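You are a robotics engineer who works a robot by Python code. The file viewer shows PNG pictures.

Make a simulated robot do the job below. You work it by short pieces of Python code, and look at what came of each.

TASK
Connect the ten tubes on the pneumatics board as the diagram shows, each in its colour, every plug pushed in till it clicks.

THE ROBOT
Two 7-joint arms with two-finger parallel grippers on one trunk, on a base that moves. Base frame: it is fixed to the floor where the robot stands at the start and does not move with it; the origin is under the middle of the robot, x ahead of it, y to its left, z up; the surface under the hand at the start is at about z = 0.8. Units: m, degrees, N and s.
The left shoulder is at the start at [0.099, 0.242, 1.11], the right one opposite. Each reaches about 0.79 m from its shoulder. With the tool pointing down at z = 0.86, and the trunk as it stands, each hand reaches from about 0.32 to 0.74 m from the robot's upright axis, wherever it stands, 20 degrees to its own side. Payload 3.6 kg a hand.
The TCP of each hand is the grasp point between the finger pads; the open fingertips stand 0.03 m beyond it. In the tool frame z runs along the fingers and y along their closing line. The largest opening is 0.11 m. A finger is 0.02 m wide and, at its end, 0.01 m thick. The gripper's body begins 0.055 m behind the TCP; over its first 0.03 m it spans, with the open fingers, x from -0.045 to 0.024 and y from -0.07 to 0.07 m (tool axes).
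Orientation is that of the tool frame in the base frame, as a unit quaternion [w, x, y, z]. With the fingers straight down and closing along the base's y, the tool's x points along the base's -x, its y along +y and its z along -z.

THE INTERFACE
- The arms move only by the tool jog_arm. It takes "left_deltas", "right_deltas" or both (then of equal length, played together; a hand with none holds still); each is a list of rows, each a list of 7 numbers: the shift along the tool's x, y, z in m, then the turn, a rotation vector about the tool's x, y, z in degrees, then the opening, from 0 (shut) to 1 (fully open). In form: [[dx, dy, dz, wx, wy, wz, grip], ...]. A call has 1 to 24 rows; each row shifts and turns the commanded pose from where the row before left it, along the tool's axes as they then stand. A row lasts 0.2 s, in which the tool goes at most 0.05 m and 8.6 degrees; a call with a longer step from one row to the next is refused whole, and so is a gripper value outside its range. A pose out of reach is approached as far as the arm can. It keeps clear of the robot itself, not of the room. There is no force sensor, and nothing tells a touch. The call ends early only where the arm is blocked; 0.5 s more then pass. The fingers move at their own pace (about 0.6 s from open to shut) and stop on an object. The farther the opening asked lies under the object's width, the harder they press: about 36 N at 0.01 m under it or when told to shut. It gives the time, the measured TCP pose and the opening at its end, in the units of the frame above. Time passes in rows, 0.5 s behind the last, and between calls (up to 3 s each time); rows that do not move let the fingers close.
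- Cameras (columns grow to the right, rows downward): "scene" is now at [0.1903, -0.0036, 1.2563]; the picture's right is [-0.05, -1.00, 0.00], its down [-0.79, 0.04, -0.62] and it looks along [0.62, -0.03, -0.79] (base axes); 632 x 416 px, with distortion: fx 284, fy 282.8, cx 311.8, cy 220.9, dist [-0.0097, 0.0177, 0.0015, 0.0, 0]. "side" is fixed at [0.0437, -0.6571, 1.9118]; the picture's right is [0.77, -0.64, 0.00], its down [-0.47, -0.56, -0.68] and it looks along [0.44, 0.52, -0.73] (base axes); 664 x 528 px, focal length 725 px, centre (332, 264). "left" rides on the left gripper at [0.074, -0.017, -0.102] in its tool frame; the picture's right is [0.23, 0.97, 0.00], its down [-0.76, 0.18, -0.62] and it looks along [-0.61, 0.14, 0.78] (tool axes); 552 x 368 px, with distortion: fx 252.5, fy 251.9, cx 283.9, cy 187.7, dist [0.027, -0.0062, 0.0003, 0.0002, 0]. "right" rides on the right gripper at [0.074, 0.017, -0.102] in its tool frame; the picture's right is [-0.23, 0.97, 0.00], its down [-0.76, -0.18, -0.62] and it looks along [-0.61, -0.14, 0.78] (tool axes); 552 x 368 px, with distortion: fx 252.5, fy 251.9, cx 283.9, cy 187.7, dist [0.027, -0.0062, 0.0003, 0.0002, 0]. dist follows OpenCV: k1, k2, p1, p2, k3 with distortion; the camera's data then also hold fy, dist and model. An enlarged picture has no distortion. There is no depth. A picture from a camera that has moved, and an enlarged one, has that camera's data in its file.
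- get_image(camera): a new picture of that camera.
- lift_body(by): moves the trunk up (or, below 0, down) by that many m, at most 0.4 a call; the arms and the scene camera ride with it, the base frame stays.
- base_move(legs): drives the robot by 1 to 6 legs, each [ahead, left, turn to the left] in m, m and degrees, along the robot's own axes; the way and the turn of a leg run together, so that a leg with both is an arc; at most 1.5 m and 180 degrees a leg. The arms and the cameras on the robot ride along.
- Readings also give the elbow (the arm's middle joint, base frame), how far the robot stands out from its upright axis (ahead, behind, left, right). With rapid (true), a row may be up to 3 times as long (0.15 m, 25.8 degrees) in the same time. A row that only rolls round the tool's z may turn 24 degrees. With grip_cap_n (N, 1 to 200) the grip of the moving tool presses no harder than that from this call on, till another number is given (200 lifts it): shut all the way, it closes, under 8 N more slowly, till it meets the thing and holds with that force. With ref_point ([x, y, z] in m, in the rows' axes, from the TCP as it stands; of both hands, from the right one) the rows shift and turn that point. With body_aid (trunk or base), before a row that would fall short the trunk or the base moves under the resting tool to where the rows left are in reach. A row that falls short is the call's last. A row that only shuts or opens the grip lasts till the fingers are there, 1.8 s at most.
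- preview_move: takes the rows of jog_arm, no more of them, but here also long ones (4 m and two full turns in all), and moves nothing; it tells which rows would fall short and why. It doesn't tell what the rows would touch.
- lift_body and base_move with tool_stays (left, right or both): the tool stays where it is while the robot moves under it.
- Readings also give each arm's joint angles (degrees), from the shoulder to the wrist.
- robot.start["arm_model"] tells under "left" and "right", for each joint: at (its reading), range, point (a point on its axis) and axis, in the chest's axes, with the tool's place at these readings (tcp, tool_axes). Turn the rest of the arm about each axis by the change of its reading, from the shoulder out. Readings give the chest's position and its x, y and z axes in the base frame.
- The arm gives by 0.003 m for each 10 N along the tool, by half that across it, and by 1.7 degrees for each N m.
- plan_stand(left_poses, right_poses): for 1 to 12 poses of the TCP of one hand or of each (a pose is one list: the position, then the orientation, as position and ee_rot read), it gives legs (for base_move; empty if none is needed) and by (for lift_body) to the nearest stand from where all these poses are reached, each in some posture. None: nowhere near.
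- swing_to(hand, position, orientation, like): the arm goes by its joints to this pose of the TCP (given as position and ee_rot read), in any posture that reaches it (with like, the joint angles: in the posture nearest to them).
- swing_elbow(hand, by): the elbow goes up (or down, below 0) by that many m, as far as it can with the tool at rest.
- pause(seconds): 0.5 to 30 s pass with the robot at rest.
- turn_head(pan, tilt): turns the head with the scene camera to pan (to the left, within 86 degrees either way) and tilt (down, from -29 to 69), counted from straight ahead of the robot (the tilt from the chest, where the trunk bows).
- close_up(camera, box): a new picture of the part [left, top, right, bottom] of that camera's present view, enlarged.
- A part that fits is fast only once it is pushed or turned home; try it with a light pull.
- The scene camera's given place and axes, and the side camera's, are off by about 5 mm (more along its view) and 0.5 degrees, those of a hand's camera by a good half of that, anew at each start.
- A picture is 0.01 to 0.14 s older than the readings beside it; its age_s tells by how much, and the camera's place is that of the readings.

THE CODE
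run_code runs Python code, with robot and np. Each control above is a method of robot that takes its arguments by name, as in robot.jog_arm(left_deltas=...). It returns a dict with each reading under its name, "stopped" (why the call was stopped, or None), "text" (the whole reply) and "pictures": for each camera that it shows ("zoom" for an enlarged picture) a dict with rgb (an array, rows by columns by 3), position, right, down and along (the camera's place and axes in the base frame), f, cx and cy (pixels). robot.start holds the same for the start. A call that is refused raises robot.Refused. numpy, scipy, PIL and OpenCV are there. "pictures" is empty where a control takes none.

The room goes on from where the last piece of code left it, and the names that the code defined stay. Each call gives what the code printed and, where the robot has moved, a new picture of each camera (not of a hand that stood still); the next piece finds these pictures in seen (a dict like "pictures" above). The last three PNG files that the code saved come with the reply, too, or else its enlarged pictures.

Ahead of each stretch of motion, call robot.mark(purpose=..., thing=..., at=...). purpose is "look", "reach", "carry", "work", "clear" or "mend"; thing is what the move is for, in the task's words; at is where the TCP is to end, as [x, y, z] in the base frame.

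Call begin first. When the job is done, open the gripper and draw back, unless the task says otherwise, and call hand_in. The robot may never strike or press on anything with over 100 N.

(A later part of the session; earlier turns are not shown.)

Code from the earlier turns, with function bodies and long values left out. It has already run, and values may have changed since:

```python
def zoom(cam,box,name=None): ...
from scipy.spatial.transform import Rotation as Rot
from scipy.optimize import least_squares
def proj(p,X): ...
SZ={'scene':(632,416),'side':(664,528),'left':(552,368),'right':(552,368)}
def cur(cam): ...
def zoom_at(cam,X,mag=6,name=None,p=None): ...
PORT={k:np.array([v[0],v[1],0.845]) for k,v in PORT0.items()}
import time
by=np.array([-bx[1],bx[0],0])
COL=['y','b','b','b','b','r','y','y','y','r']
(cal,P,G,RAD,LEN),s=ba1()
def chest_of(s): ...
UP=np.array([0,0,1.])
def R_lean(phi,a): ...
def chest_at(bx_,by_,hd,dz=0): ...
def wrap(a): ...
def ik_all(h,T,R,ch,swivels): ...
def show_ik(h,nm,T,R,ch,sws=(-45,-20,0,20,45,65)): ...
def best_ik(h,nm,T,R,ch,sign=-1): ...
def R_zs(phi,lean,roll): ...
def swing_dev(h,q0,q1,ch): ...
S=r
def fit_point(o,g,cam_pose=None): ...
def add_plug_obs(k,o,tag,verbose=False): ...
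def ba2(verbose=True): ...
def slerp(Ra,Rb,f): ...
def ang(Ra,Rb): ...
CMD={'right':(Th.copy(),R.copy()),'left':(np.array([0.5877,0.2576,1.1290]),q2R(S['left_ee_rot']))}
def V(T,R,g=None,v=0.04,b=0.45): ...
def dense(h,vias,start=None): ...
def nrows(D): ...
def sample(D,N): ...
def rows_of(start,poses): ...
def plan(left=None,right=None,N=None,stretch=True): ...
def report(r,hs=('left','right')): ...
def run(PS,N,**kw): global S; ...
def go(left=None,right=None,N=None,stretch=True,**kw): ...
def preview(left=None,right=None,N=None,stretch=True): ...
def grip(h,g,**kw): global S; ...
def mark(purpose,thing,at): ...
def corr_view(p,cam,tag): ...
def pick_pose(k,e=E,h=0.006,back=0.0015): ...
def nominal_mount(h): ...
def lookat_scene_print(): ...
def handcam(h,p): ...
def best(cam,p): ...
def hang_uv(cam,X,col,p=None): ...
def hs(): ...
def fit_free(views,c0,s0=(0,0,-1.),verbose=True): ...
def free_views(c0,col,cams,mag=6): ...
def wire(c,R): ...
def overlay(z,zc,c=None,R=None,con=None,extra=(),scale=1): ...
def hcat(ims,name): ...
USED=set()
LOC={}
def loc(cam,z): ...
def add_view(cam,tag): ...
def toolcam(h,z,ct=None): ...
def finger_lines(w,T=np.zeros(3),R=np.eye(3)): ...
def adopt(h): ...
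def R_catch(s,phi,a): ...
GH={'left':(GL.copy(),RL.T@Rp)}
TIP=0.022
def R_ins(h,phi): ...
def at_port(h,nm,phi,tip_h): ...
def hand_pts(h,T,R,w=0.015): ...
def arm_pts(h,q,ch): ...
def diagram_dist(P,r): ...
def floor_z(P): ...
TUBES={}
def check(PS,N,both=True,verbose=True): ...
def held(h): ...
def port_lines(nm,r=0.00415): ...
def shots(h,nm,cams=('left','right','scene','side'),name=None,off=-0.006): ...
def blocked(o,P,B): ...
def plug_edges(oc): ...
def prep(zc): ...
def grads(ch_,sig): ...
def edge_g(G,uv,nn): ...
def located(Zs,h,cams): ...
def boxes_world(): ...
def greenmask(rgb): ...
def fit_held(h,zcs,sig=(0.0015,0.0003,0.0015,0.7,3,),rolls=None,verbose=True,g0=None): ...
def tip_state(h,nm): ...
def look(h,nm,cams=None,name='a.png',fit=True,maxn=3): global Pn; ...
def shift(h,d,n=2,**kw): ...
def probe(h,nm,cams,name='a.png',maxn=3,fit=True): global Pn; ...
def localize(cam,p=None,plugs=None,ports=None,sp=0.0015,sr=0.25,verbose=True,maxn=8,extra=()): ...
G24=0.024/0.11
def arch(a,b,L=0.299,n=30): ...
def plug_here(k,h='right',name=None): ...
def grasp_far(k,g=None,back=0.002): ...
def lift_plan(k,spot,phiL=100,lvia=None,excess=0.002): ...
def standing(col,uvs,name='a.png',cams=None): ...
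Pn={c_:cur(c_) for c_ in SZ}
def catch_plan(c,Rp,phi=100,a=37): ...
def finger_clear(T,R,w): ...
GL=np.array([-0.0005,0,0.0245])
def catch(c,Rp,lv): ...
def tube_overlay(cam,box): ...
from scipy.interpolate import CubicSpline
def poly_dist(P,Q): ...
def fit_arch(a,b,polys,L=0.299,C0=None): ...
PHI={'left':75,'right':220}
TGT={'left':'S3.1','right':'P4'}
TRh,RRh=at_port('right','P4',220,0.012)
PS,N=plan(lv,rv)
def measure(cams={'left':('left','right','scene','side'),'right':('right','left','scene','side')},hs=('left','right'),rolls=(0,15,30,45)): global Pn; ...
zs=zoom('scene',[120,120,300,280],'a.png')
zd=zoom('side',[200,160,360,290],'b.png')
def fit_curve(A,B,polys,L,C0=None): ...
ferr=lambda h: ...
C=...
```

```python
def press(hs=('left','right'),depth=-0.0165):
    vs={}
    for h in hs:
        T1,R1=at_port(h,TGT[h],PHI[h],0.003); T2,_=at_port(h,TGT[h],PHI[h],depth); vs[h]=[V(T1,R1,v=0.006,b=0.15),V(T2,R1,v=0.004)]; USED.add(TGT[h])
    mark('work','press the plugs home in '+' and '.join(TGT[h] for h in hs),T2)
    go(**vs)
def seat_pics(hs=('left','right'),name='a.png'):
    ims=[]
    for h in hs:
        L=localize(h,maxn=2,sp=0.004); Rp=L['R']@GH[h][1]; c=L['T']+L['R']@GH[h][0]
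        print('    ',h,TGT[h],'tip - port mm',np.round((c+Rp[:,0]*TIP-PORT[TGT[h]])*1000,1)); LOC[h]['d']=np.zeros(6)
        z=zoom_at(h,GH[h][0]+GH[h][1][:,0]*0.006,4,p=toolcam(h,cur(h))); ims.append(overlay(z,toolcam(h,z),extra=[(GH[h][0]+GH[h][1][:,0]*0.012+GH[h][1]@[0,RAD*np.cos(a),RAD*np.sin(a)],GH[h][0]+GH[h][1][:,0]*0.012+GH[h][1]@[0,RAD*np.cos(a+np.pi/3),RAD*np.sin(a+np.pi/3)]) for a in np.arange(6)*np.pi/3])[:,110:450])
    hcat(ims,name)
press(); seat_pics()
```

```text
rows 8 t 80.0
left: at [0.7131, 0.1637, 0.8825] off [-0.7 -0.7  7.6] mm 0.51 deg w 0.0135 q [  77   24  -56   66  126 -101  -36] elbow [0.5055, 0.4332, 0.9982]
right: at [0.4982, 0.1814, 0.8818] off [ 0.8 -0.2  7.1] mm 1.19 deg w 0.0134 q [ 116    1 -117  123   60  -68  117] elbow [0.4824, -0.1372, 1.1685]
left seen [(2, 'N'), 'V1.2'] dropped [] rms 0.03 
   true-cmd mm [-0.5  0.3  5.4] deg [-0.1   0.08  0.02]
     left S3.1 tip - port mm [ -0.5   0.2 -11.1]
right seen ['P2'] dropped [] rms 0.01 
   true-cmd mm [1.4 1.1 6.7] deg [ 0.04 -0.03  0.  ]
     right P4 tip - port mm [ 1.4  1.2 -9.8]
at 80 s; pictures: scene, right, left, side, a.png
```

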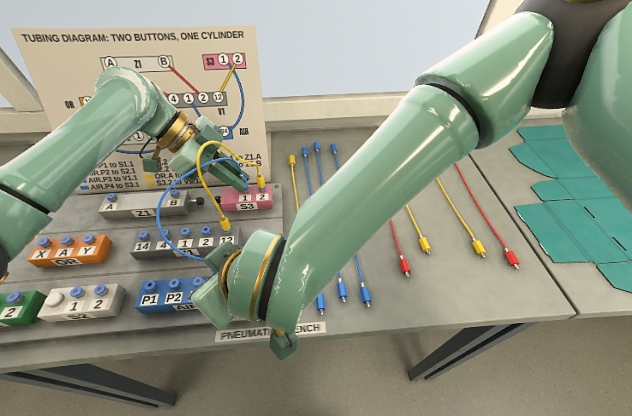

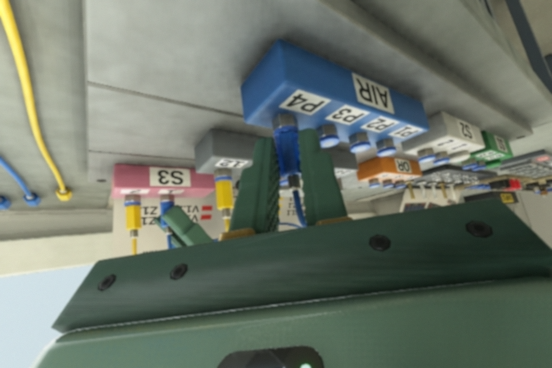

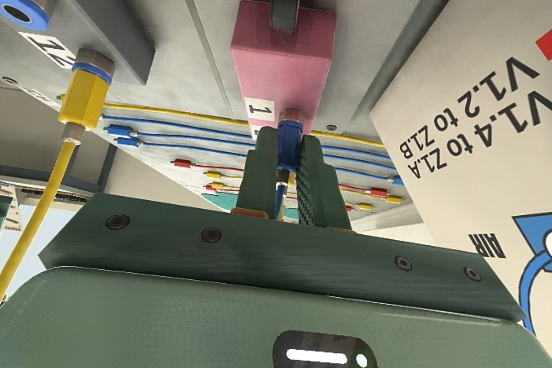

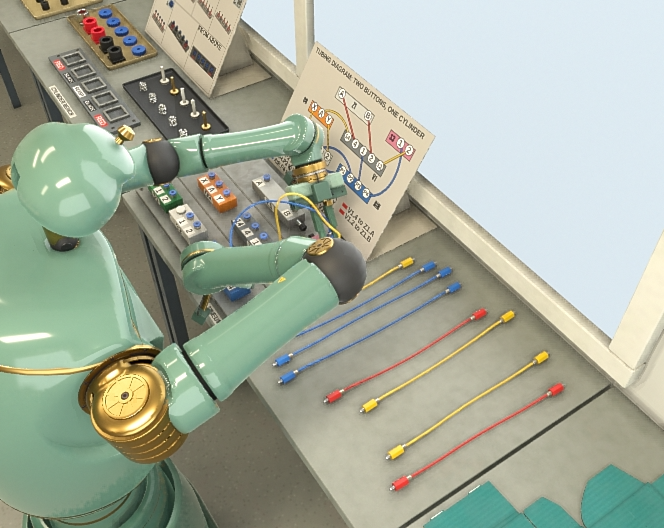

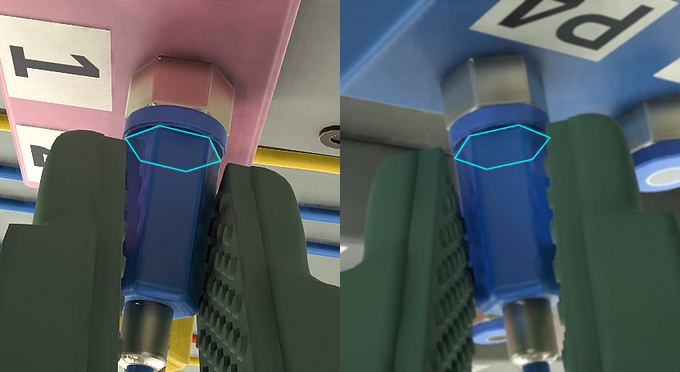

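```python
def pull(hs=('left','right'),d=0.009):
    mark('work','light pull on the plugs in '+' and '.join(TGT[h] for h in hs),CMD[hs[-1]][0]+UP*d)
    run({h:[(CMD[h][0]+UP*d*f,CMD[h][1],0.0) for f in(0.4,0.75,1)] for h in hs},3)
pull(); seat_pics()
```

```text
rows 3 t 80.9
left: at [0.7133, 0.1634, 0.8826] off [-0.5 -1.  -1.3] mm 0.48 deg w 0.0135 q [  77   24  -56   66  126 -101  -35] elbow [0.5035, 0.434, 1.0]
right: at [0.4983, 0.1833, 0.8828] off [ 0.9  1.7 -0.9] mm 0.39 deg w 0.0134 q [ 117    1 -117  123   61  -67  117] elbow [0.4813, -0.1323, 1.1742]
left seen [(2, 'N')] dropped [] rms 0.02 
   true-cmd mm [-0.3  1.2 -2.8] deg [ 0.05 -0.04 -0.02]
     left S3.1 tip - port mm [ -0.3   1.2 -10.3]
right seen [(0, 'F'), (1, 'F')] dropped [] rms 0.31 
   true-cmd mm [-1.2  0.3 -1.5] deg [ 0.09  0.1  -0.06]
     right P4 tip - port mm [-1.2  0.4 -9. ]
at 81 s; pictures: scene, side, a.png
```

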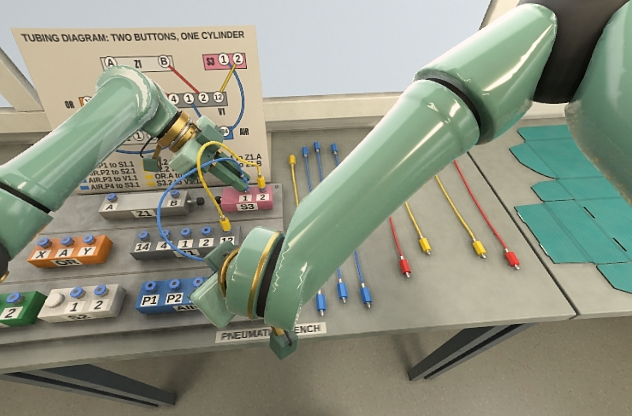

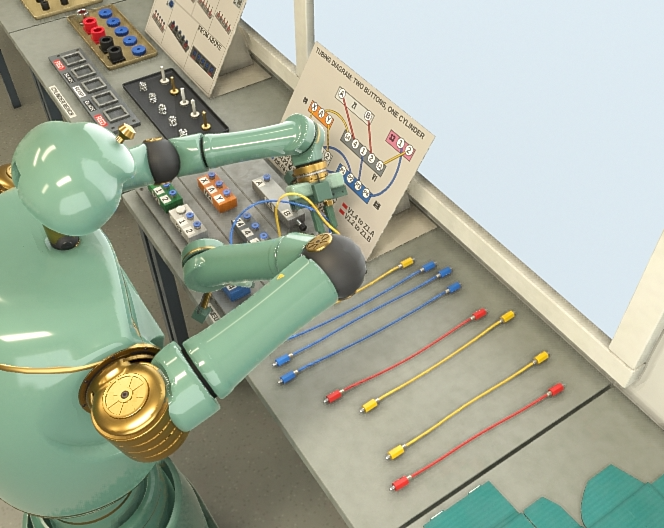

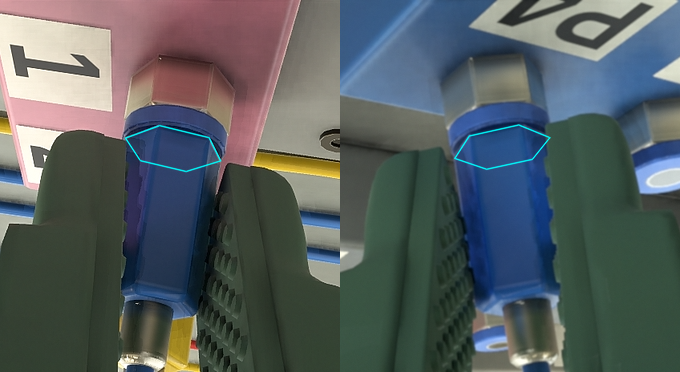

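```python
def marg(h,T,R,ch,sw=range(-40,51,15)):
    sol=[s for s in ik_all(h,T,R,ch,sw) if s[1][0]>0 and s[1][5]<0]
    return int(max([s[2] for s in sol]+[-1]))
def ipose(P,phi,hz=0.012):
    R=R_lean(phi,38); return np.array(P)+UP*hz-R@np.array([-0.003,0,0.026]),R
Rh=R_zs(200,30,-60)
tests=[('right','plough',*ipose([0.615,0.335,0.87],200)),('right','V1.2',*ipose(PORT['V1.2'],200)),('right','V1.4',*ipose(PORT['V1.4'],200)),('right','V1.14',*ipose(PORT['V1.14'],205)),('right','P3',*ipose(PORT['P3'],205)),('right','P1',*ipose(PORT['P1'],205)),('right','S2.2',*ipose(PORT['S2.2'],215)),('right','S1.2',*ipose(PORT['S1.2'],225)),
('left','Z1.B',*ipose(PORT['Z1.B'],100)),('left','Z1.A',*ipose(PORT['Z1.A'],120)),('left','OR.A',*ipose(PORT['OR.A'],140)),('left','OR.Y',*ipose(PORT['OR.Y'],120)),('left','OR.X',*ipose(PORT['OR.X'],110)),('left','V1.1',*ipose(PORT['V1.1'],165)),('left','S2.1',*ipose(PORT['S2.1'],150)),('left','S1.1',*ipose(PORT['S1.1'],130)),
('right','F9',*pick_pose((9,'F'))),('right','F7',*pick_pose((7,'F'))),('right','F6',*pick_pose((6,'F'))),('right','F5',*pick_pose((5,'F'))),('right','F2',*pick_pose((2,'F'))),('left','c-.11',*ipose([0.48,-0.11,0.81],100)),('left','c-.04',*ipose([0.48,-0.04,0.81],100)),('right','hold',np.array([0.51,-0.14,1.11]),Rh)]
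print(' '*22+' '.join(f'{t[1]:>6s}' for t in tests))
for b in [(0.10,0.123,-5.6),(0.10,0.18,-5.6),(0.11,0.22,-5.6),(0.10,0.123,8),(0.11,0.18,3),(0.11,0.24,0),(0.09,0.28,-5.6),(0.05,0.28,-5.6),(0.05,0.35,-5.6),(0.0,0.3,0),(0.0,0.4,-5.6)]:
    ch=chest_at(*b); print(f'{str(b):22s}'+' '.join(f'{marg(h,T,R,ch):6d}' for h,nm,T,R in tests))
```

```text
plough   V1.2   V1.4  V1.14     P3     P1   S2.2   S1.2   Z1.B   Z1.A   OR.A   OR.Y   OR.X   V1.1   S2.1   S1.1     F9     F7     F6     F5     F2  c-.11  c-.04   hold
(0.1, 0.123, -5.6)        -1     20      6      1     18      6     -1     -1     49     54     30     37     37      9      1     30     43     45     48     51     31     25     28     12
(0.1, 0.18, -5.6)          9     30     17     12     21     16      7     -1     53     55     24     31     42     13     -1     21     17     24     43     56     38     14     27     15
(0.11, 0.22, -5.6)        17     30     24     20     13     23     14     -1     54     50     19     26     39     15     -1     13     11      2     37     55     45      7     20     17
(0.1, 0.123, 8)           16     33     24     20     19     20     12     -1     42     53     41     48     41     22      9     36     49     55     59     56     56      9     22      3
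(0.11, 0.18, 3)           20     27     28     23     12     24     16     -1     47     58     29     36     44     19      0     23     37     39     57     60     56      4     17      8
(0.11, 0.24, 0)           27     22     33     31      5     18     23      6     49     55     22     30     42     23     -1     14     13      1     38     57     57     -1      9     16
(0.09, 0.28, -5.6)        28     27     35     30      8     19     25      7     51     54     21     28     39     26     -1     10     -1     -1     -1     43     47     -1      9     27
(0.05, 0.28, -5.6)        27     36     34     29     16     26     26      7     45     60     30     38     49     34      4     18     -1     -1     -1     11     16     -1      9     31
(0.05, 0.35, -5.6)        39     31     38     41     10     17     28     20     37     57     30     38     46     34      8     14     -1     -1     -1     -1     -1     -1     -1     30
(0.0, 0.3, 0)             36     40     42     38     18     27     36     17     -1     41     49     58     54     33     20     32     -1     -1     -1     -1     -1     -1     -1     33
(0.0, 0.4, -5.6)          44     42     47     45     19     24     32     28     -1     42     45     54     57     23     22     24     -1     -1     -1     -1     -1     -1     -1     36
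at 81 s; pictures: none, as the robot has not moved
```

```python
TUBES['B4']=np.vstack([PORT['S3.1']+UP*0.012,PORT['S3.1']+UP*0.022,C-UP*0.022,PORT['P4']+UP*0.022,PORT['P4']+UP*0.012])
def release(hs=('left','right'),g=G24):
    mark('clear','let go of the plugs in '+' and '.join(TGT[h] for h in hs),CMD[hs[-1]][0]-UP*0.002)
    run({h:[(CMD[h][0]-UP*0.002,CMD[h][1],g)]*2 for h in hs},2)
def to_far(k,mid,out=0.06,hover=0.02,Rg=None):
    Tr,Rr=CMD['right']; T,R=pick_pose(k) if Rg is None else Rg
    return [V(Tr-Rr[:,2]*out,Rr,v=0.025)]+[V(m,slerp(Rr,R,f)) for m,f in mid]+[V(T+UP*(hover+0.04)-R[:,2]*0.01,R),V(T+UP*hover,R,v=0.025)]
release()
Tl,Rl=CMD['left']; RL=R_lean(100,38)
rv=to_far((5,'F'),[([0.56,0.02,0.97],0.35),([0.72,-0.10,0.95],0.75)])
lv=[V(Tl-Rl[:,2]*0.09,Rl,v=0.022),V([0.68,0.28,1.09],slerp(Rl,RL,0.6),v=0.028),V([0.50,0.12,1.07],RL,g=0.04/0.11,v=0.028)]
PS,N=plan(lv,rv); o=check(PS,N); print(np.round(o).astype(int)); r=preview(lv,rv)
```

```text
rows 2 t 81.8
left: at [0.7141, 0.1627, 0.883] off [ 0.3 -1.7  1.1] mm 0.53 deg w 0.0246 q [  77   24  -56   65  126 -101  -36] elbow [0.4991, 0.4328, 0.9974]
right: at [0.4993, 0.181, 0.8823] off [ 1.9 -0.6  0.6] mm 0.33 deg w 0.0246 q [ 117    1 -117  123   60  -67  117] elbow [0.4818, -0.1349, 1.1765]
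hands apart min 145 | ferrules apart max 475 end 475 | left: over things 10 diagram 51 tubes -7 | right: over things 9 diagram 173 tubes 12
[[145 207  10  51  -7  13 262  12]
 [167 219  24  56   8  32 278  25]
 [177 221  37  61  24  48 280  39]
 [178 218  50  67  29  56 271  56]
 [180 215  65  76  29  62 262  76]
 [184 216  82  87  27 105 254  99]
 [191 220  99 100  29 108 246 124]
 [202 227 117 116  36 111 237 137]
 [205 239 136 132  47 112 228 138]
 [207 255 155 150  60 112 219 140]
 [209 272 173 170  64 112 211 143]
 [209 286 188 192  64 110 202 148]
 [208 297 198 211  61 108 195 150]
 [209 308 202 227  59 106 191 154]
 [210 320 204 240  54 103 188 159]
 [214 335 203 252  49  98 188 160]
 [213 352 202 263  49  93 189 161]
 [211 372 200 275  55  85 182 163]
 [212 394 198 286  66  75 177 167]
 [219 419 196 297  80  63 176 176]
 [230 448 194 308  96  44 177 187]
 [234 466 193 319 113  21 174 186]
 [236 475 192 325 122   9 173 186]]
rows 23 every row is in reach
at 82 s; pictures: scene, right, left, side
```

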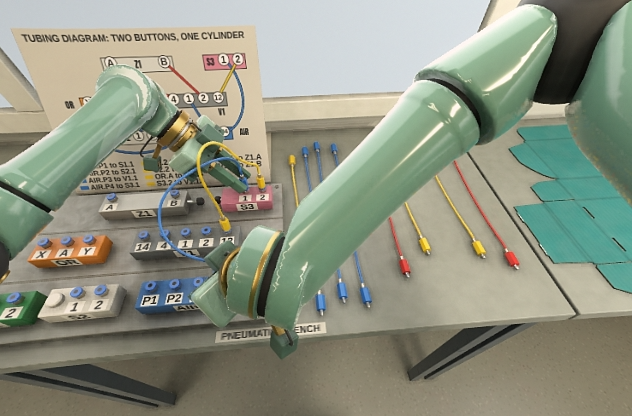

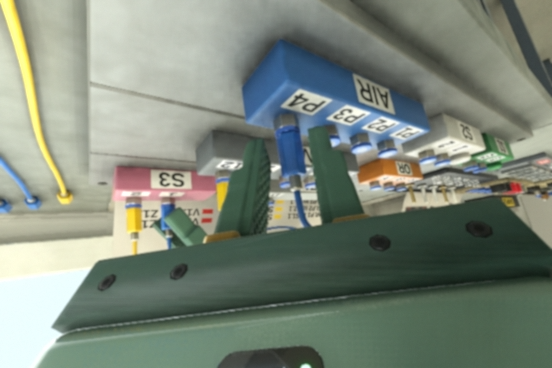

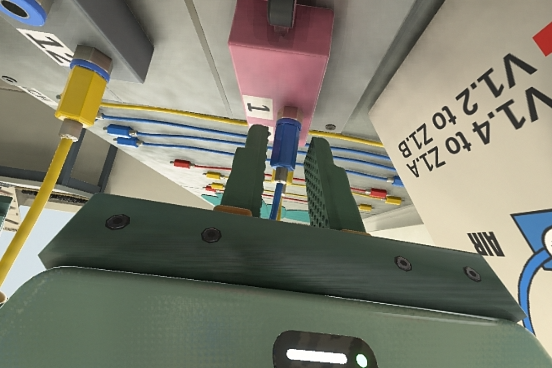

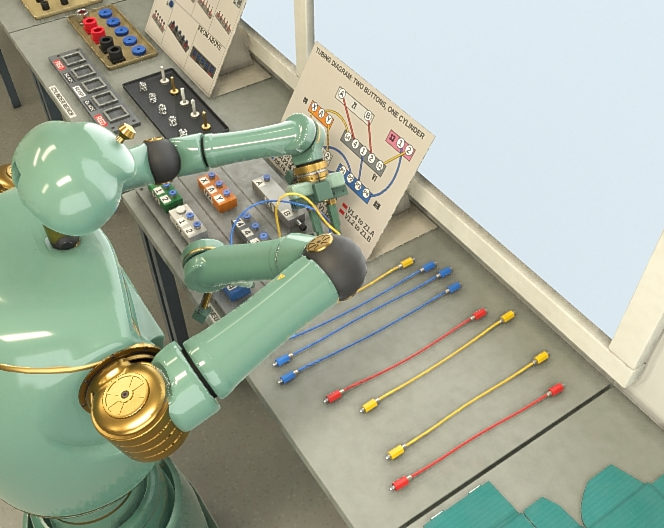

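```python
mark('reach','red tube for V1.2 to Z1.B',pick_pose((5,'F'))[0])
run(PS,N)
localize('right',maxn=5); adopt('right'); g5=plug_here((5,'F'),name='a.png')
```

```text
rows 23 t 87.1
left: at [0.5, 0.1212, 1.071] off [0.  1.2 1. ] mm 0.56 deg w 0.0398 q [100  39 -63 130 120 -89  45] elbow [0.495, 0.5035, 1.1127]
right: at [0.8192, -0.1497, 0.8465] off [-1.5  0.9  1.2] mm 0.34 deg w 0.0246 q [ 104   25 -124   72   47  -43  -76] elbow [0.4538, -0.2631, 1.1071]
right seen [(5, 'F'), (6, 'F'), (3, 'F'), (1, 'F')] dropped [] rms 0.86 
   true-cmd mm [-0.2  0.2  0.4] deg [-0.06  0.03 -0.29]
(5, 'F') moved mm [-0.2 -0.1] deg -0.3 inl 0.99
at 87 s; pictures: scene, right, left, side, a.png
```

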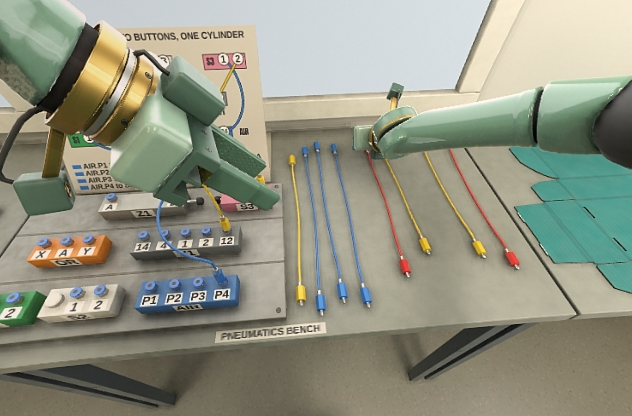

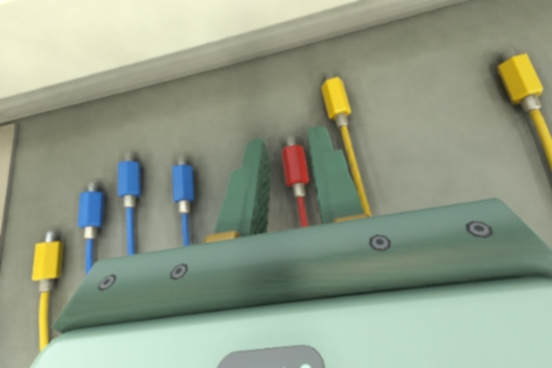

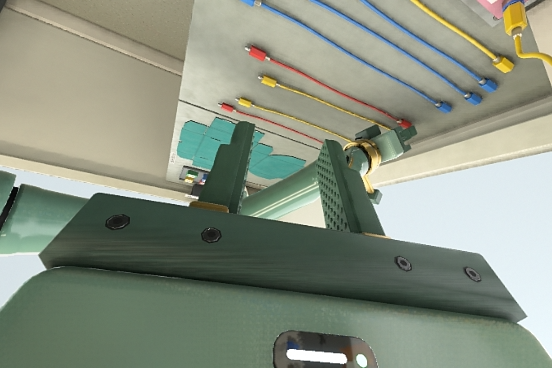

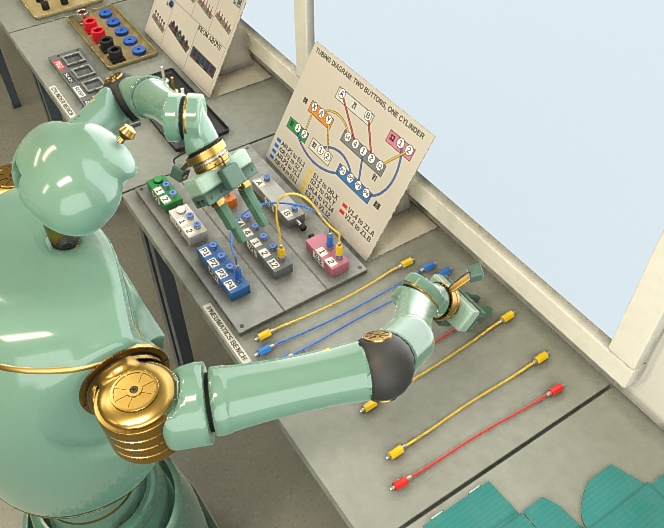

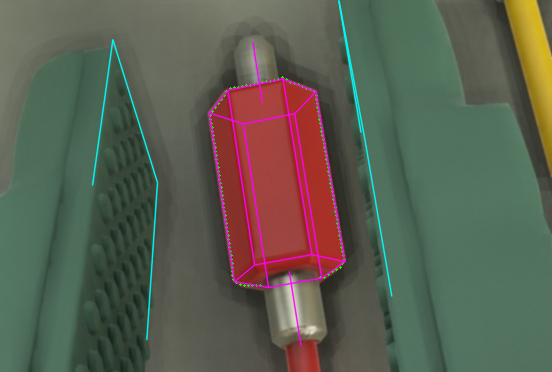

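```python
def lift_plan(k,spot,phiL=100,lvia=None,Rh=None,off=(0.04,-0.055)):
    drop=0.303 if COL[k[0]]=='b' else 0.254
    T0,R0=CMD['right']; c0=T0+R0@GH['right'][0]; Rh=R_zs(200,30,-60) if Rh is None else Rh
    cE=np.array([spot[0]+off[0],spot[1]+off[1],0.82+drop]); d=cE-c0
    def via(fx,fz,f,**kw):
        R=slerp(R0,Rh,f); c=c0+np.array([d[0]*fx,d[1]*fx,d[2]*fz]); return V(c-R@GH['right'][0],R,**kw)
    rv=[via(0.02,0.16,0.04,v=0.025),via(0.20,0.69,0.35),via(0.64,0.97,0.75),via(1,1,1,v=0.022)]
    RL=R_lean(phiL,38); TL=np.array([spot[0],spot[1],0.82])-RL@GL; TLh=TL-RL[:,2]*0.07+UP*0.03
    lv=list(lvia(RL) if lvia else [])+[V(TLh,RL,g=0.04/0.11)]
    return lv,rv
grasp_far((5,'F'),g5)
lv,rv=lift_plan((5,'F'),(0.485,-0.108),lvia=lambda RL:[V([0.48,0.02,1.02],RL)])
PS,N=plan(lv,rv); o=check(PS,N); r=preview(lv,rv)
if 'every row is in reach' in r['text'] and 0.0115<S['right_width']<0.0145:
    mark('carry','red tube for V1.2 to Z1.B',rv[-1]['T']); run(PS,N)
```

```text
rows 4 t 88.2
right: at [0.8197, -0.1513, 0.8271] off [-0.4 -0.8  1.8] mm 0.48 deg w 0.0247 q [ 102   24 -124   70   44  -42  -75] elbow [0.454, -0.2615, 1.0886]
grip None 89.0
right: at [0.8196, -0.1512, 0.8271] off [-0.5 -0.7  1.8] mm 0.32 deg w 0.0132 q [ 102   24 -124   70   44  -42  -75] elbow [0.454, -0.2615, 1.0886]
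right seat [-4.07 -0.04 27.53] alpha 37.9 yaw 0.6 roll 4 shift s,y,n [-0.29 -0.04 -0.19] scores [71, 72, 72, 55] [128] view offs [-0.  0.]
hands apart min 131 | ferrules apart max 473 end 192 | left: over things 84 diagram 300 tubes 123 | right: over things 0 diagram 172 tubes 185
rows 17 every row is in reach
rows 17 t 92.9
left: at [0.4732, -0.0502, 0.9256] off [-1.6  0.1  1.4] mm 0.60 deg w 0.0398 q [ 86   8 -81 115  82 -82  54] elbow [0.5206, 0.3412, 1.0224]
right: at [0.51, -0.1726, 1.0938] off [-1.6 -1.  -3. ] mm 0.39 deg w 0.0132 q [ 152   71 -111  132  128  -89    1] elbow [0.2339, -0.4219, 1.1955]
at 93 s; pictures: scene, right, left, side, a.png
```

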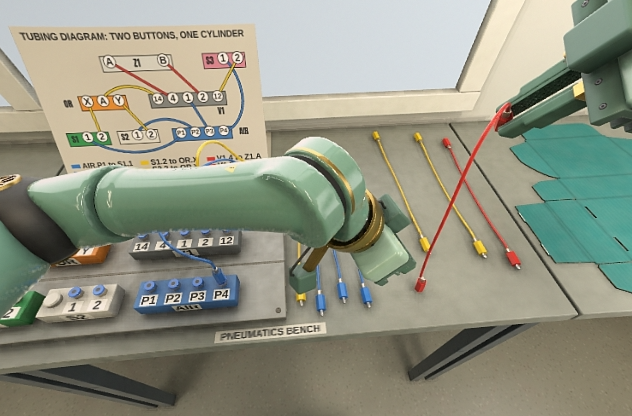

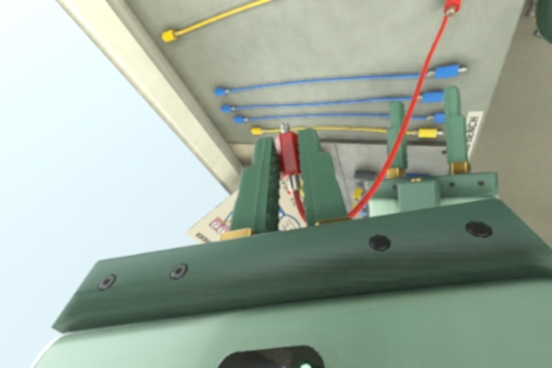

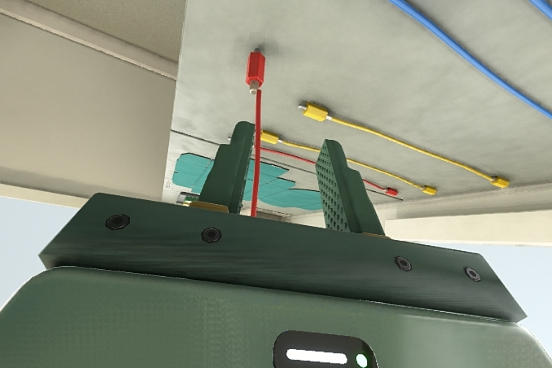

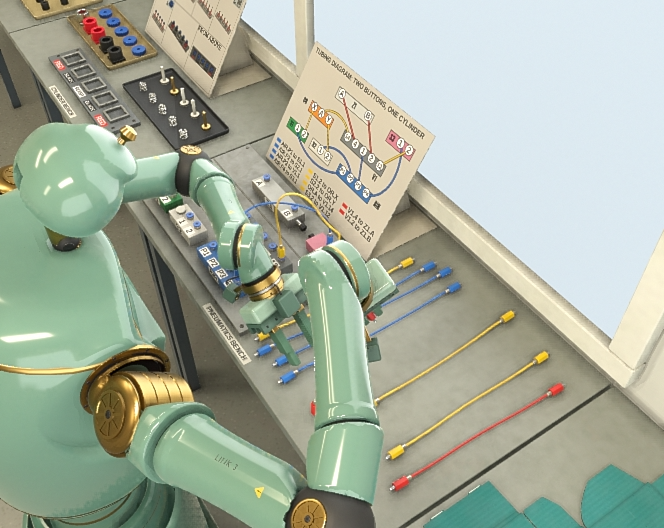

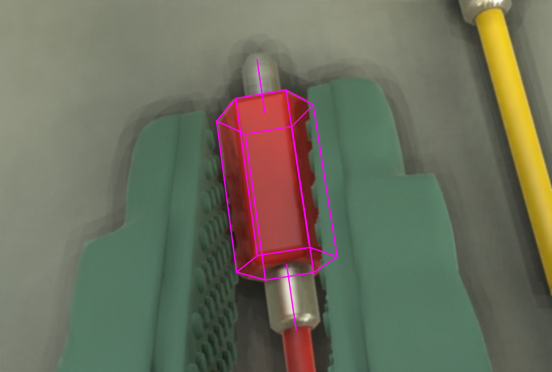

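```python
z1=zoom('left',[200,25,340,118]); time.sleep(0.4); z2=zoom('left',[200,25,340,118]); z3=zoom('scene',[370,250,475,319])
hcat([z1['rgb'],z2['rgb'],z3['rgb']],'a.png')
```

```text
at 96 s; pictures: a.png
```

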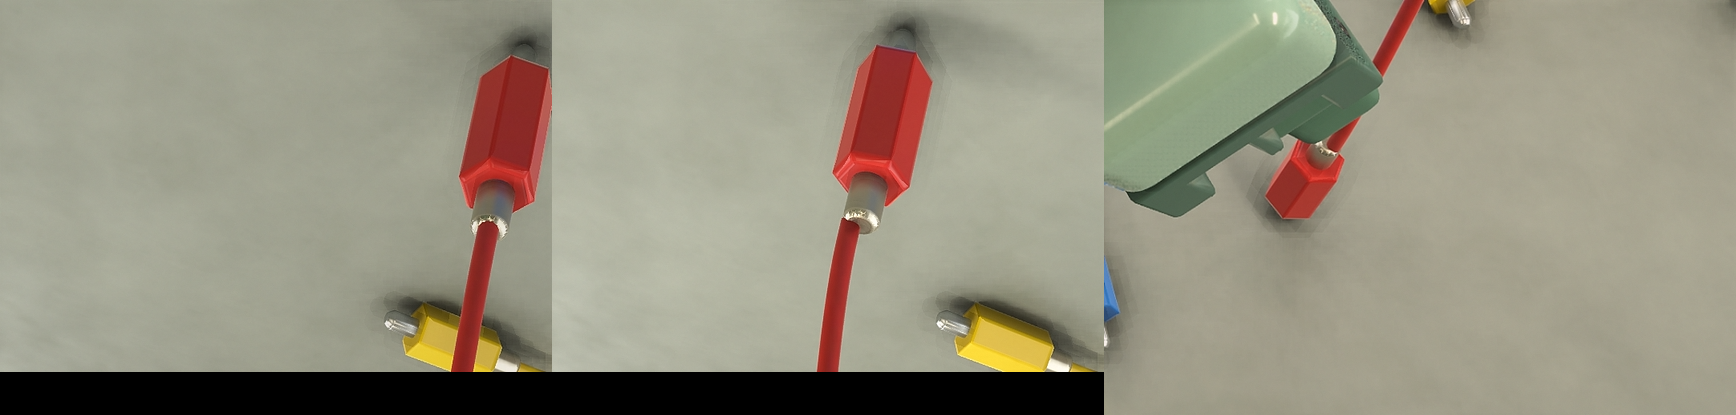

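```python
shift('right',[0,0,-0.005],3)
z1=zoom('left',[200,25,360,131]); time.sleep(0.4); z2=zoom('left',[200,25,360,131])
hcat([z1['rgb'],z2['rgb']],'a.png')
```

```text
rows 3 t 98.1
right: at [0.5092, -0.1733, 1.09] off [-2.4 -1.7 -1.8] mm 0.35 deg w 0.0132 q [ 151   71 -111  132  127  -88    1] elbow [0.2374, -0.4217, 1.199]
at 98 s; pictures: scene, right, side, a.png
```

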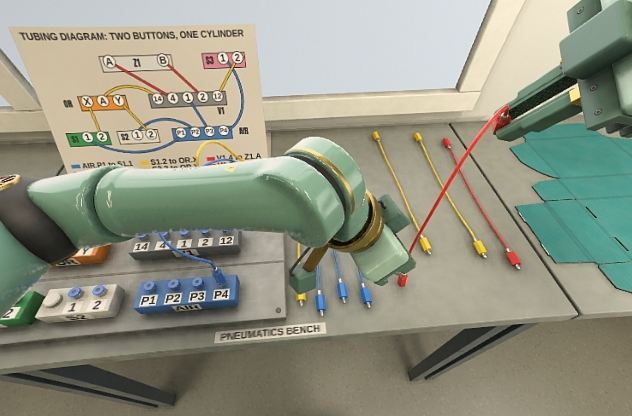

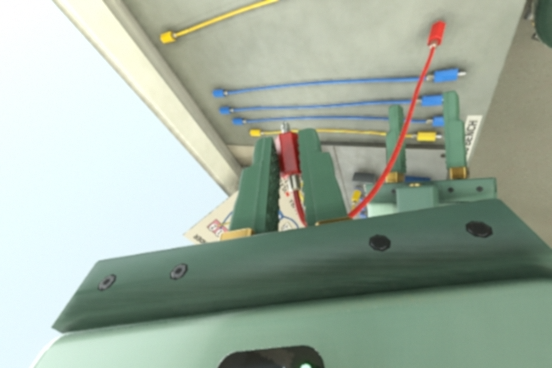

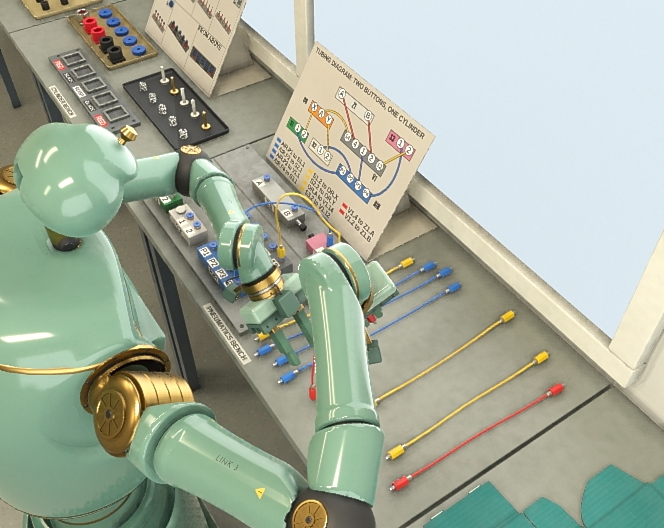

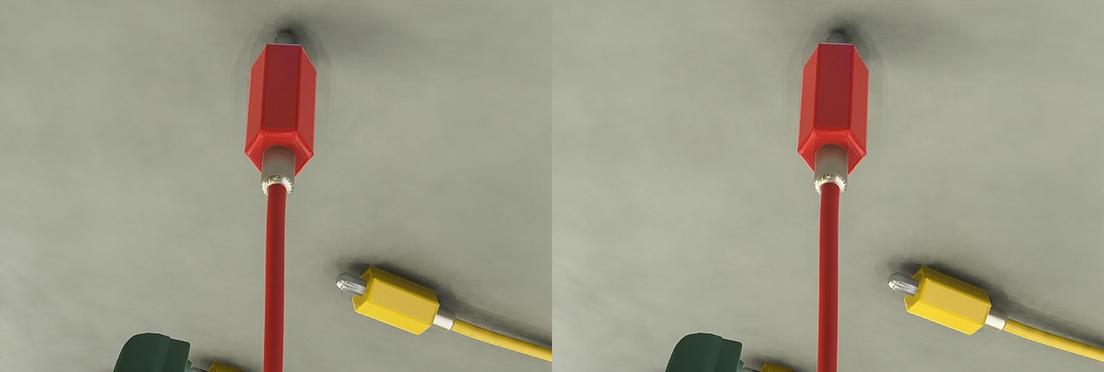

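```python
def survey_catch(col,uvs):
    global Pn
    for h in('left','right'): localize(h,maxn=5); adopt(h)
    c,Rp=standing(col,uvs)
    localize('scene',maxn=1,verbose=False); Pn={c_:cur(c_) for c_ in SZ}
    Zs=shots('right','P4',cams=('right','scene'),off=0); GH['right']=fit_held('right',located(Zs,'right',['right','scene']),rolls=[0,-15,15,30]); shots('right','P4',cams=('right','scene'),name='b.png',off=0)
    print('held - standing',held('right')[0]-c); return c,Rp
c,Rp=survey_catch('r',{'left':(282,55),'right':(436,32),'scene':(403,280)})
lv=catch_plan(c,Rp); print(finger_clear(lv[-1]['T'],lv[-1]['R'],0.028)); PS,N=plan(lv); o=check(PS,N); r=preview(lv); print(lv[-1]['T'],lv[-1]['R'][:,2])
```

```text
left seen [(6, 'N'), (7, 'N'), (6, 'F'), (7, 'F'), (9, 'F')] dropped [] rms 0.26 
   true-cmd mm [-0.5  0.7  0.1] deg [ 0.12  0.1  -0.25]
right seen [(3, 'N'), (2, 'N'), (0, 'N'), (6, 'F'), (3, 'F')] dropped [] rms 0.51 
   true-cmd mm [-0.6 -3.6 -1.5] deg [-0.12 -0.08  0.18]
centre [ 0.4705 -0.0923  0.8203] axis [-0.062  -0.1291 -0.9897] tilt 8.2 inliers 0.81
rays [0.0010446174584452241, 0.00033579002175816844, 0.0009555012473930293] tip [ 0.4692 -0.0952  0.7985] corner azimuth 20
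right seat [-4.43 -0.09 28.02] alpha 38.5 yaw -0.1 roll 0 shift s,y,n [ 0.16 -0.09  0.58] scores [157, 157, 156, 133] [107, 144] view offs [-0.    0.    0.02  0.41]
held - standing [ 0.0542 -0.0739  0.2469]
(np.float64(8.6), np.float64(35.0))
hands apart min 140 | ferrules apart max 257 end 257 | left: over things -3 diagram 270 tubes 120 | right: over things 242 diagram 424 tubes 362
rows 6 every row is in reach
[ 0.469  -0.0751  0.8376] [ 0.0601 -0.6907 -0.7206]
at 98 s; pictures: scene, side, a.png, b.png
```

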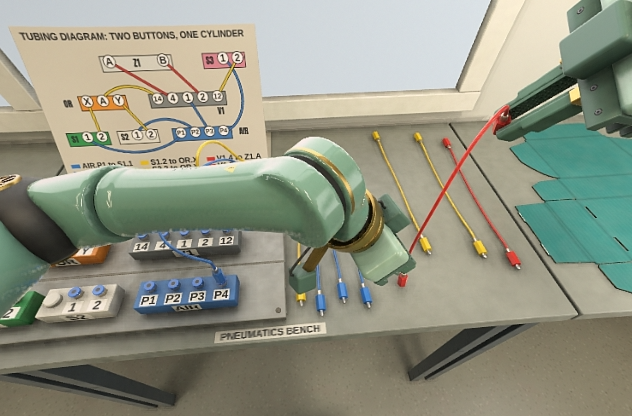

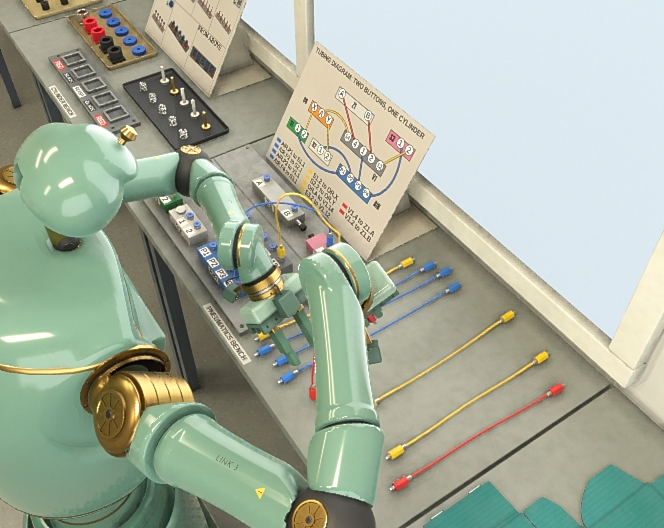

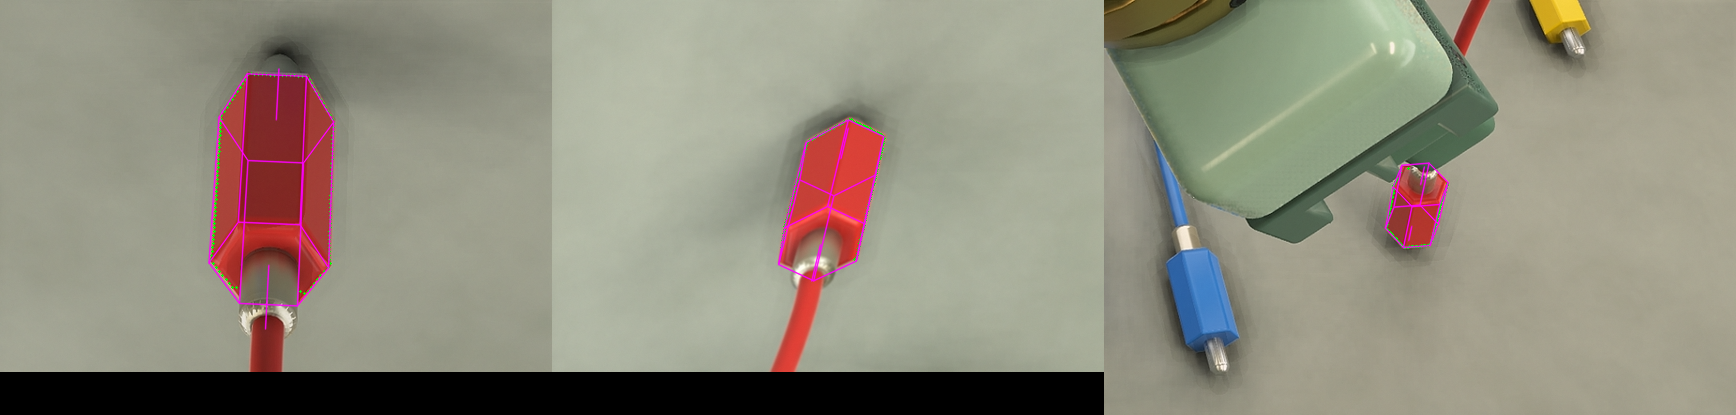

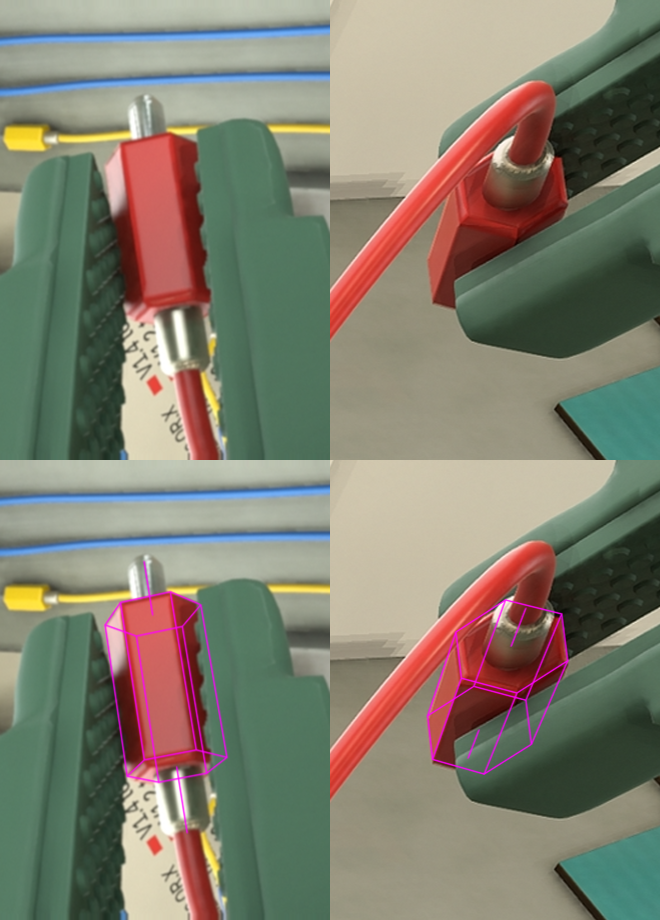

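```python
def catch(c,Rp,lv,what):
    mark('reach',what,lv[-1]['T'])
    go(left=lv); T,R=CMD['left']; GH['left']=(R.T@(c-T),R.T@Rp)
    z=zoom_at('left',c,4,p=best('left',cur('left')))
    g=fit_held('left',[dict(best('left',z),own=True)],sig=(0.002,0.002,0.0007,2,1))
    im=overlay(z,toolcam('left',z),*GH['left'],extra=finger_lines(S['left_width']))
    if np.linalg.norm(g[0]-GH['left'][0])<0.003:
        grip('left',0.0); z=zoom_at('left',GL,4,p=toolcam('left',cur('left')))
        GH['left']=fit_held('left',[dict(best('left',z),own=True)],sig=(0.002,0.0003,0.0007,0.7,1),rolls=[0,15,30,45])
        hcat([im,overlay(z,toolcam('left',z),*GH['left'])],'a.png')
    else: print('NOT CLOSED'); hcat([im],'a.png')
lv=catch_plan(c,Rp,115); r=preview(lv)
if 'every row is in reach' in r['text']: catch(c,Rp,lv,'free plug of the red tube')
```

```text
rows 6 every row is in reach
rows 6 t 100.5
left: at [0.4655, -0.0755, 0.84] off [0.3 0.7 2. ] mm 0.25 deg w 0.0291 q [ 71   5 -87 111  56 -77  70] elbow [0.4889, 0.3272, 0.943]
left seat [ 0.14 -0.88 25.18] alpha 36.8 yaw 2.2 roll 67 shift s,y,n [ 0.93 -0.88 -0.1 ] scores [132] [200] view offs [-0. -0.]
grip None 101.2
left: at [0.4657, -0.0756, 0.8402] off [0.5 0.6 2.2] mm 0.25 deg w 0.0134 q [ 71   5 -87 111  56 -77  70] elbow [0.4871, 0.3269, 0.9409]
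left seat [ 0.21  0.05 25.47] alpha 36.8 yaw 0.4 roll 30 shift s,y,n [1.2  0.05 0.02] scores [65, 66, 68, 64] [97] view offs [ 0. -0.]
at 101 s; pictures: scene, left, side, a.png
```

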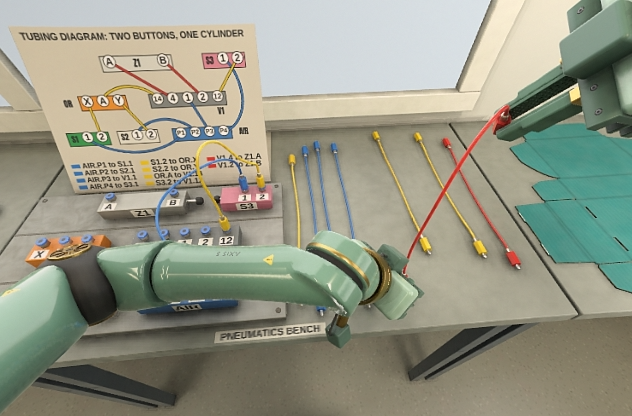

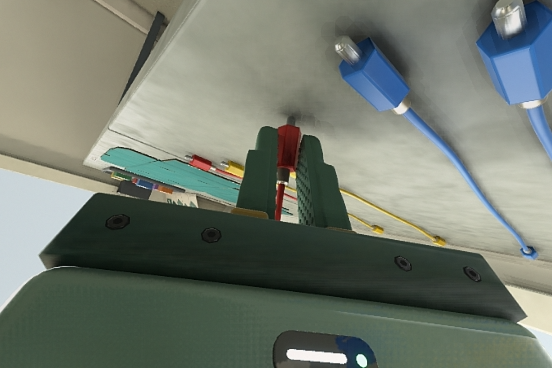

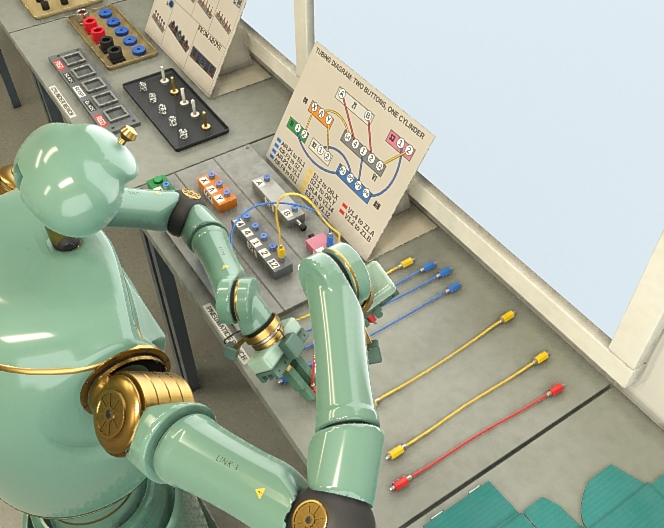

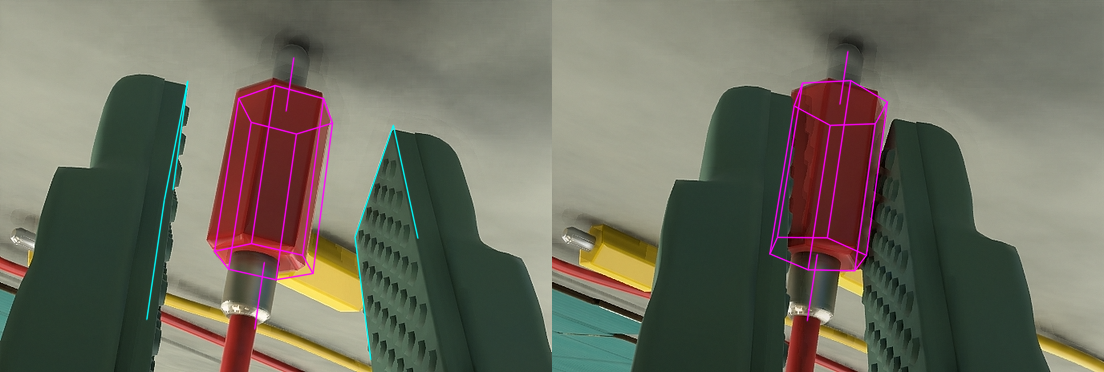

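```python
for hd in (4,8,12):
    ch=chest_at(0.0995,0.123,hd); print(hd)
    for ph in(185,195):
        T,R=at_port('right','V1.2',ph,0.012)
        print('  ',ph,'port',marg('right',T,R,ch),'start',marg('right',T+by*0.11,R,ch),'high',marg('right',T+by*0.11+UP*0.15,R,ch),'mid',marg('right',np.array([0.55,0.15,1.08]),R,ch))
    T,R=at_port('left','Z1.B',92,0.012)
    print('   left port',marg('left',T,R,ch),'start',marg('left',T+by*0.11,R,ch),'high',marg('left',T+by*0.11+UP*0.15,R,ch),'catch',marg('left',*ipose([0.47,-0.09,0.81],105),ch),'hold',[marg('right',np.array([0.51,-0.17,1.09]),R_zs(p,30,-60),ch) for p in(200,215)])
```

```text
4
   185 port 25 start 5 high 5 mid 24
   195 port 30 start 10 high 9 mid 21
   left port 43 start 37 high 20 catch 17 hold [5, 9]
8
   185 port 30 start 10 high 10 mid 20
   195 port 33 start 15 high 15 mid 18
   left port 38 start 31 high 23 catch 12 hold [3, 7]
12
   185 port 26 start 16 high 16 mid 17
   195 port 28 start 20 high 20 mid 14
   left port 33 start -1 high -1 catch 8 hold [1, 5]
at 101 s; pictures: none, as the robot has not moved
```

```python
Tz,Rz=at_port('left','Z1.B',97,0.012); Tv,Rv=at_port('right','V1.2',190,0.012)
tests2=[('right','plough',Tv+by*0.11,Rv),('left','Lstart',Tz+by*0.11,Rz),('left','Lhigh',Tz+by*0.11+UP*0.15,Rz)]+tests[2:6]+tests[9:11]+[tests[13]]+tests[16:19]+[tests[20],('left','c-.09',*ipose([0.48,-0.09,0.81],105)),('left','c-.03',*ipose([0.48,-0.03,0.81],105)),('right','hold',np.array([0.52,-0.17,1.09]),R_zs(205,30,-60)),('right','hold2',np.array([0.52,-0.08,1.14]),R_zs(205,30,-60))]
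print(' '*22+' '.join(f'{t[1]:>6s}' for t in tests2))
for b in [(0.10,0.123,8),(0.07,0.123,8),(0.08,0.14,5),(0.08,0.16,2),(0.09,0.17,0),(0.10,0.19,-3),(0.07,0.15,4)]:
    ch=chest_at(*b); print(f'{str(b):22s}'+' '.join(f'{marg(h,T,R,ch):6d}' for h,nm,T,R in tests2))
```

```text
plough Lstart  Lhigh   V1.4  V1.14     P3     P1   Z1.A   OR.A   V1.1     F9     F7     F6     F2  c-.09  c-.03   hold  hold2
(0.1, 0.123, 8)           13     40     26     24     20     19     20     53     41     22     49     55     59     56     12     23      6      8
(0.07, 0.123, 8)          13     -1     -1     24     20     23     22     48     48     29     42     47     57     52     12     23     11     13
(0.08, 0.14, 5)           12     38     27     23     19     21     21     54     41     25     41     43     56     50     12     23     12     13
(0.08, 0.16, 2)           12     41     27     23     18     20     21     57     36     23     33     39     51     47     12     23     15     16
(0.09, 0.17, 0)           11     42     26     22     18     19     20     59     31     20     29     37     50     46     13     24     16     16
(0.1, 0.19, -3)           11     42     26     22     17     17     20     57     25     16     14     24     44     45     12     23     18     17
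(0.07, 0.15, 4)           12     35     28     24     19     22     22     54     41     27     37     40     52     48     12     23     15     16
at 101 s; pictures: none, as the robot has not moved
```

```python
def base(leg,**kw):
    global S
    b0=np.array(S['robot x, y, heading']); c0=chest_of(S)
    S=robot.base_move(legs=[[float(v) for v in leg]],**kw); b1=np.array(S['robot x, y, heading']); print('base',S['stopped'],b0,'->',b1,'t',S['time_s'])
    Rz=Rot.from_euler('z',b1[2]-b0[2],degrees=True).as_matrix()
    for h in CMD:
        if kw.get('tool_stays') in(h,'both'): continue
        T,R=CMD[h]; CMD[h]=(np.r_[b1[:2],0]+Rz@(T-np.r_[b0[:2],0]),Rz@R)
    report(S)
def leg_to(x,y,hd):
    b=S['robot x, y, heading']; a=np.radians(b[2]); d=np.array([x-b[0],y-b[1]])
    t=np.radians(hd-b[2]); m=a+t/2; k=(t/2)/np.sin(t/2) if abs(t)>1e-6 else 1
    return [round(k*(d[0]*np.cos(m)+d[1]*np.sin(m)),4),round(k*(-d[0]*np.sin(m)+d[1]*np.cos(m)),4),round(hd-b[2],2)]
T0l,R0l=CMD['left']; T0,R0=CMD['right']; RL1=R_ins('left',95); RR1=R_ins('right',195)
lv=[V(T0l+[0,0.012,0.07],slerp(R0l,RL1,0.35),v=0.025),V([0.58,0.08,1.07],RL1)]
rv=[V([0.55,-0.09,1.09],RR1)]
PS,N=plan(lv,rv); o=check(PS,N); r=preview(lv,rv); print(leg_to(0.08,0.15,3))
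if 'every row is in reach' in r['text'] and o[:,0].min()>45:
    mark('carry','red tube to V1.2 and Z1.B',Tv); run(PS,N); base(leg_to(0.08,0.15,3))
```

```text
hands apart min 90 | ferrules apart max 248 end 152 | left: over things 8 diagram 266 tubes 97 | right: over things 242 diagram 347 tubes 261
rows 11 every row is in reach
[np.float64(-0.0201), np.float64(0.0265), 8.6]
rows 11 t 103.9
left: at [0.5789, 0.0806, 1.0725] off [-1.1  0.6  2.5] mm 0.40 deg w 0.0134 q [101  30 -65 108 122 -90  28] elbow [0.517, 0.4556, 1.1101]
right: at [0.5503, -0.0881, 1.0911] off [0.3 1.9 1.1] mm 0.34 deg w 0.0132 q [ 151   53 -114  133  107  -73   83] elbow [0.2967, -0.3749, 1.2585]
base None [ 0.0995  0.123  -5.6   ] -> [0.0793 0.1513 3.4   ] t 105.2
left: at [0.5598, 0.1802, 1.0727] off [-0.8 -3.8  2.7] mm 0.45 deg w 0.0134 q [101  29 -66 108 122 -90  28] elbow [0.4436, 0.5428, 1.1101]
right: at [0.5581, 0.01, 1.0913] off [ 0.5 -1.4  1.3] mm 0.48 deg w 0.0117 q [ 151   53 -114  133  108  -73   82] elbow [0.349, -0.3108, 1.2542]
at 105 s; pictures: scene, right, left, side
```

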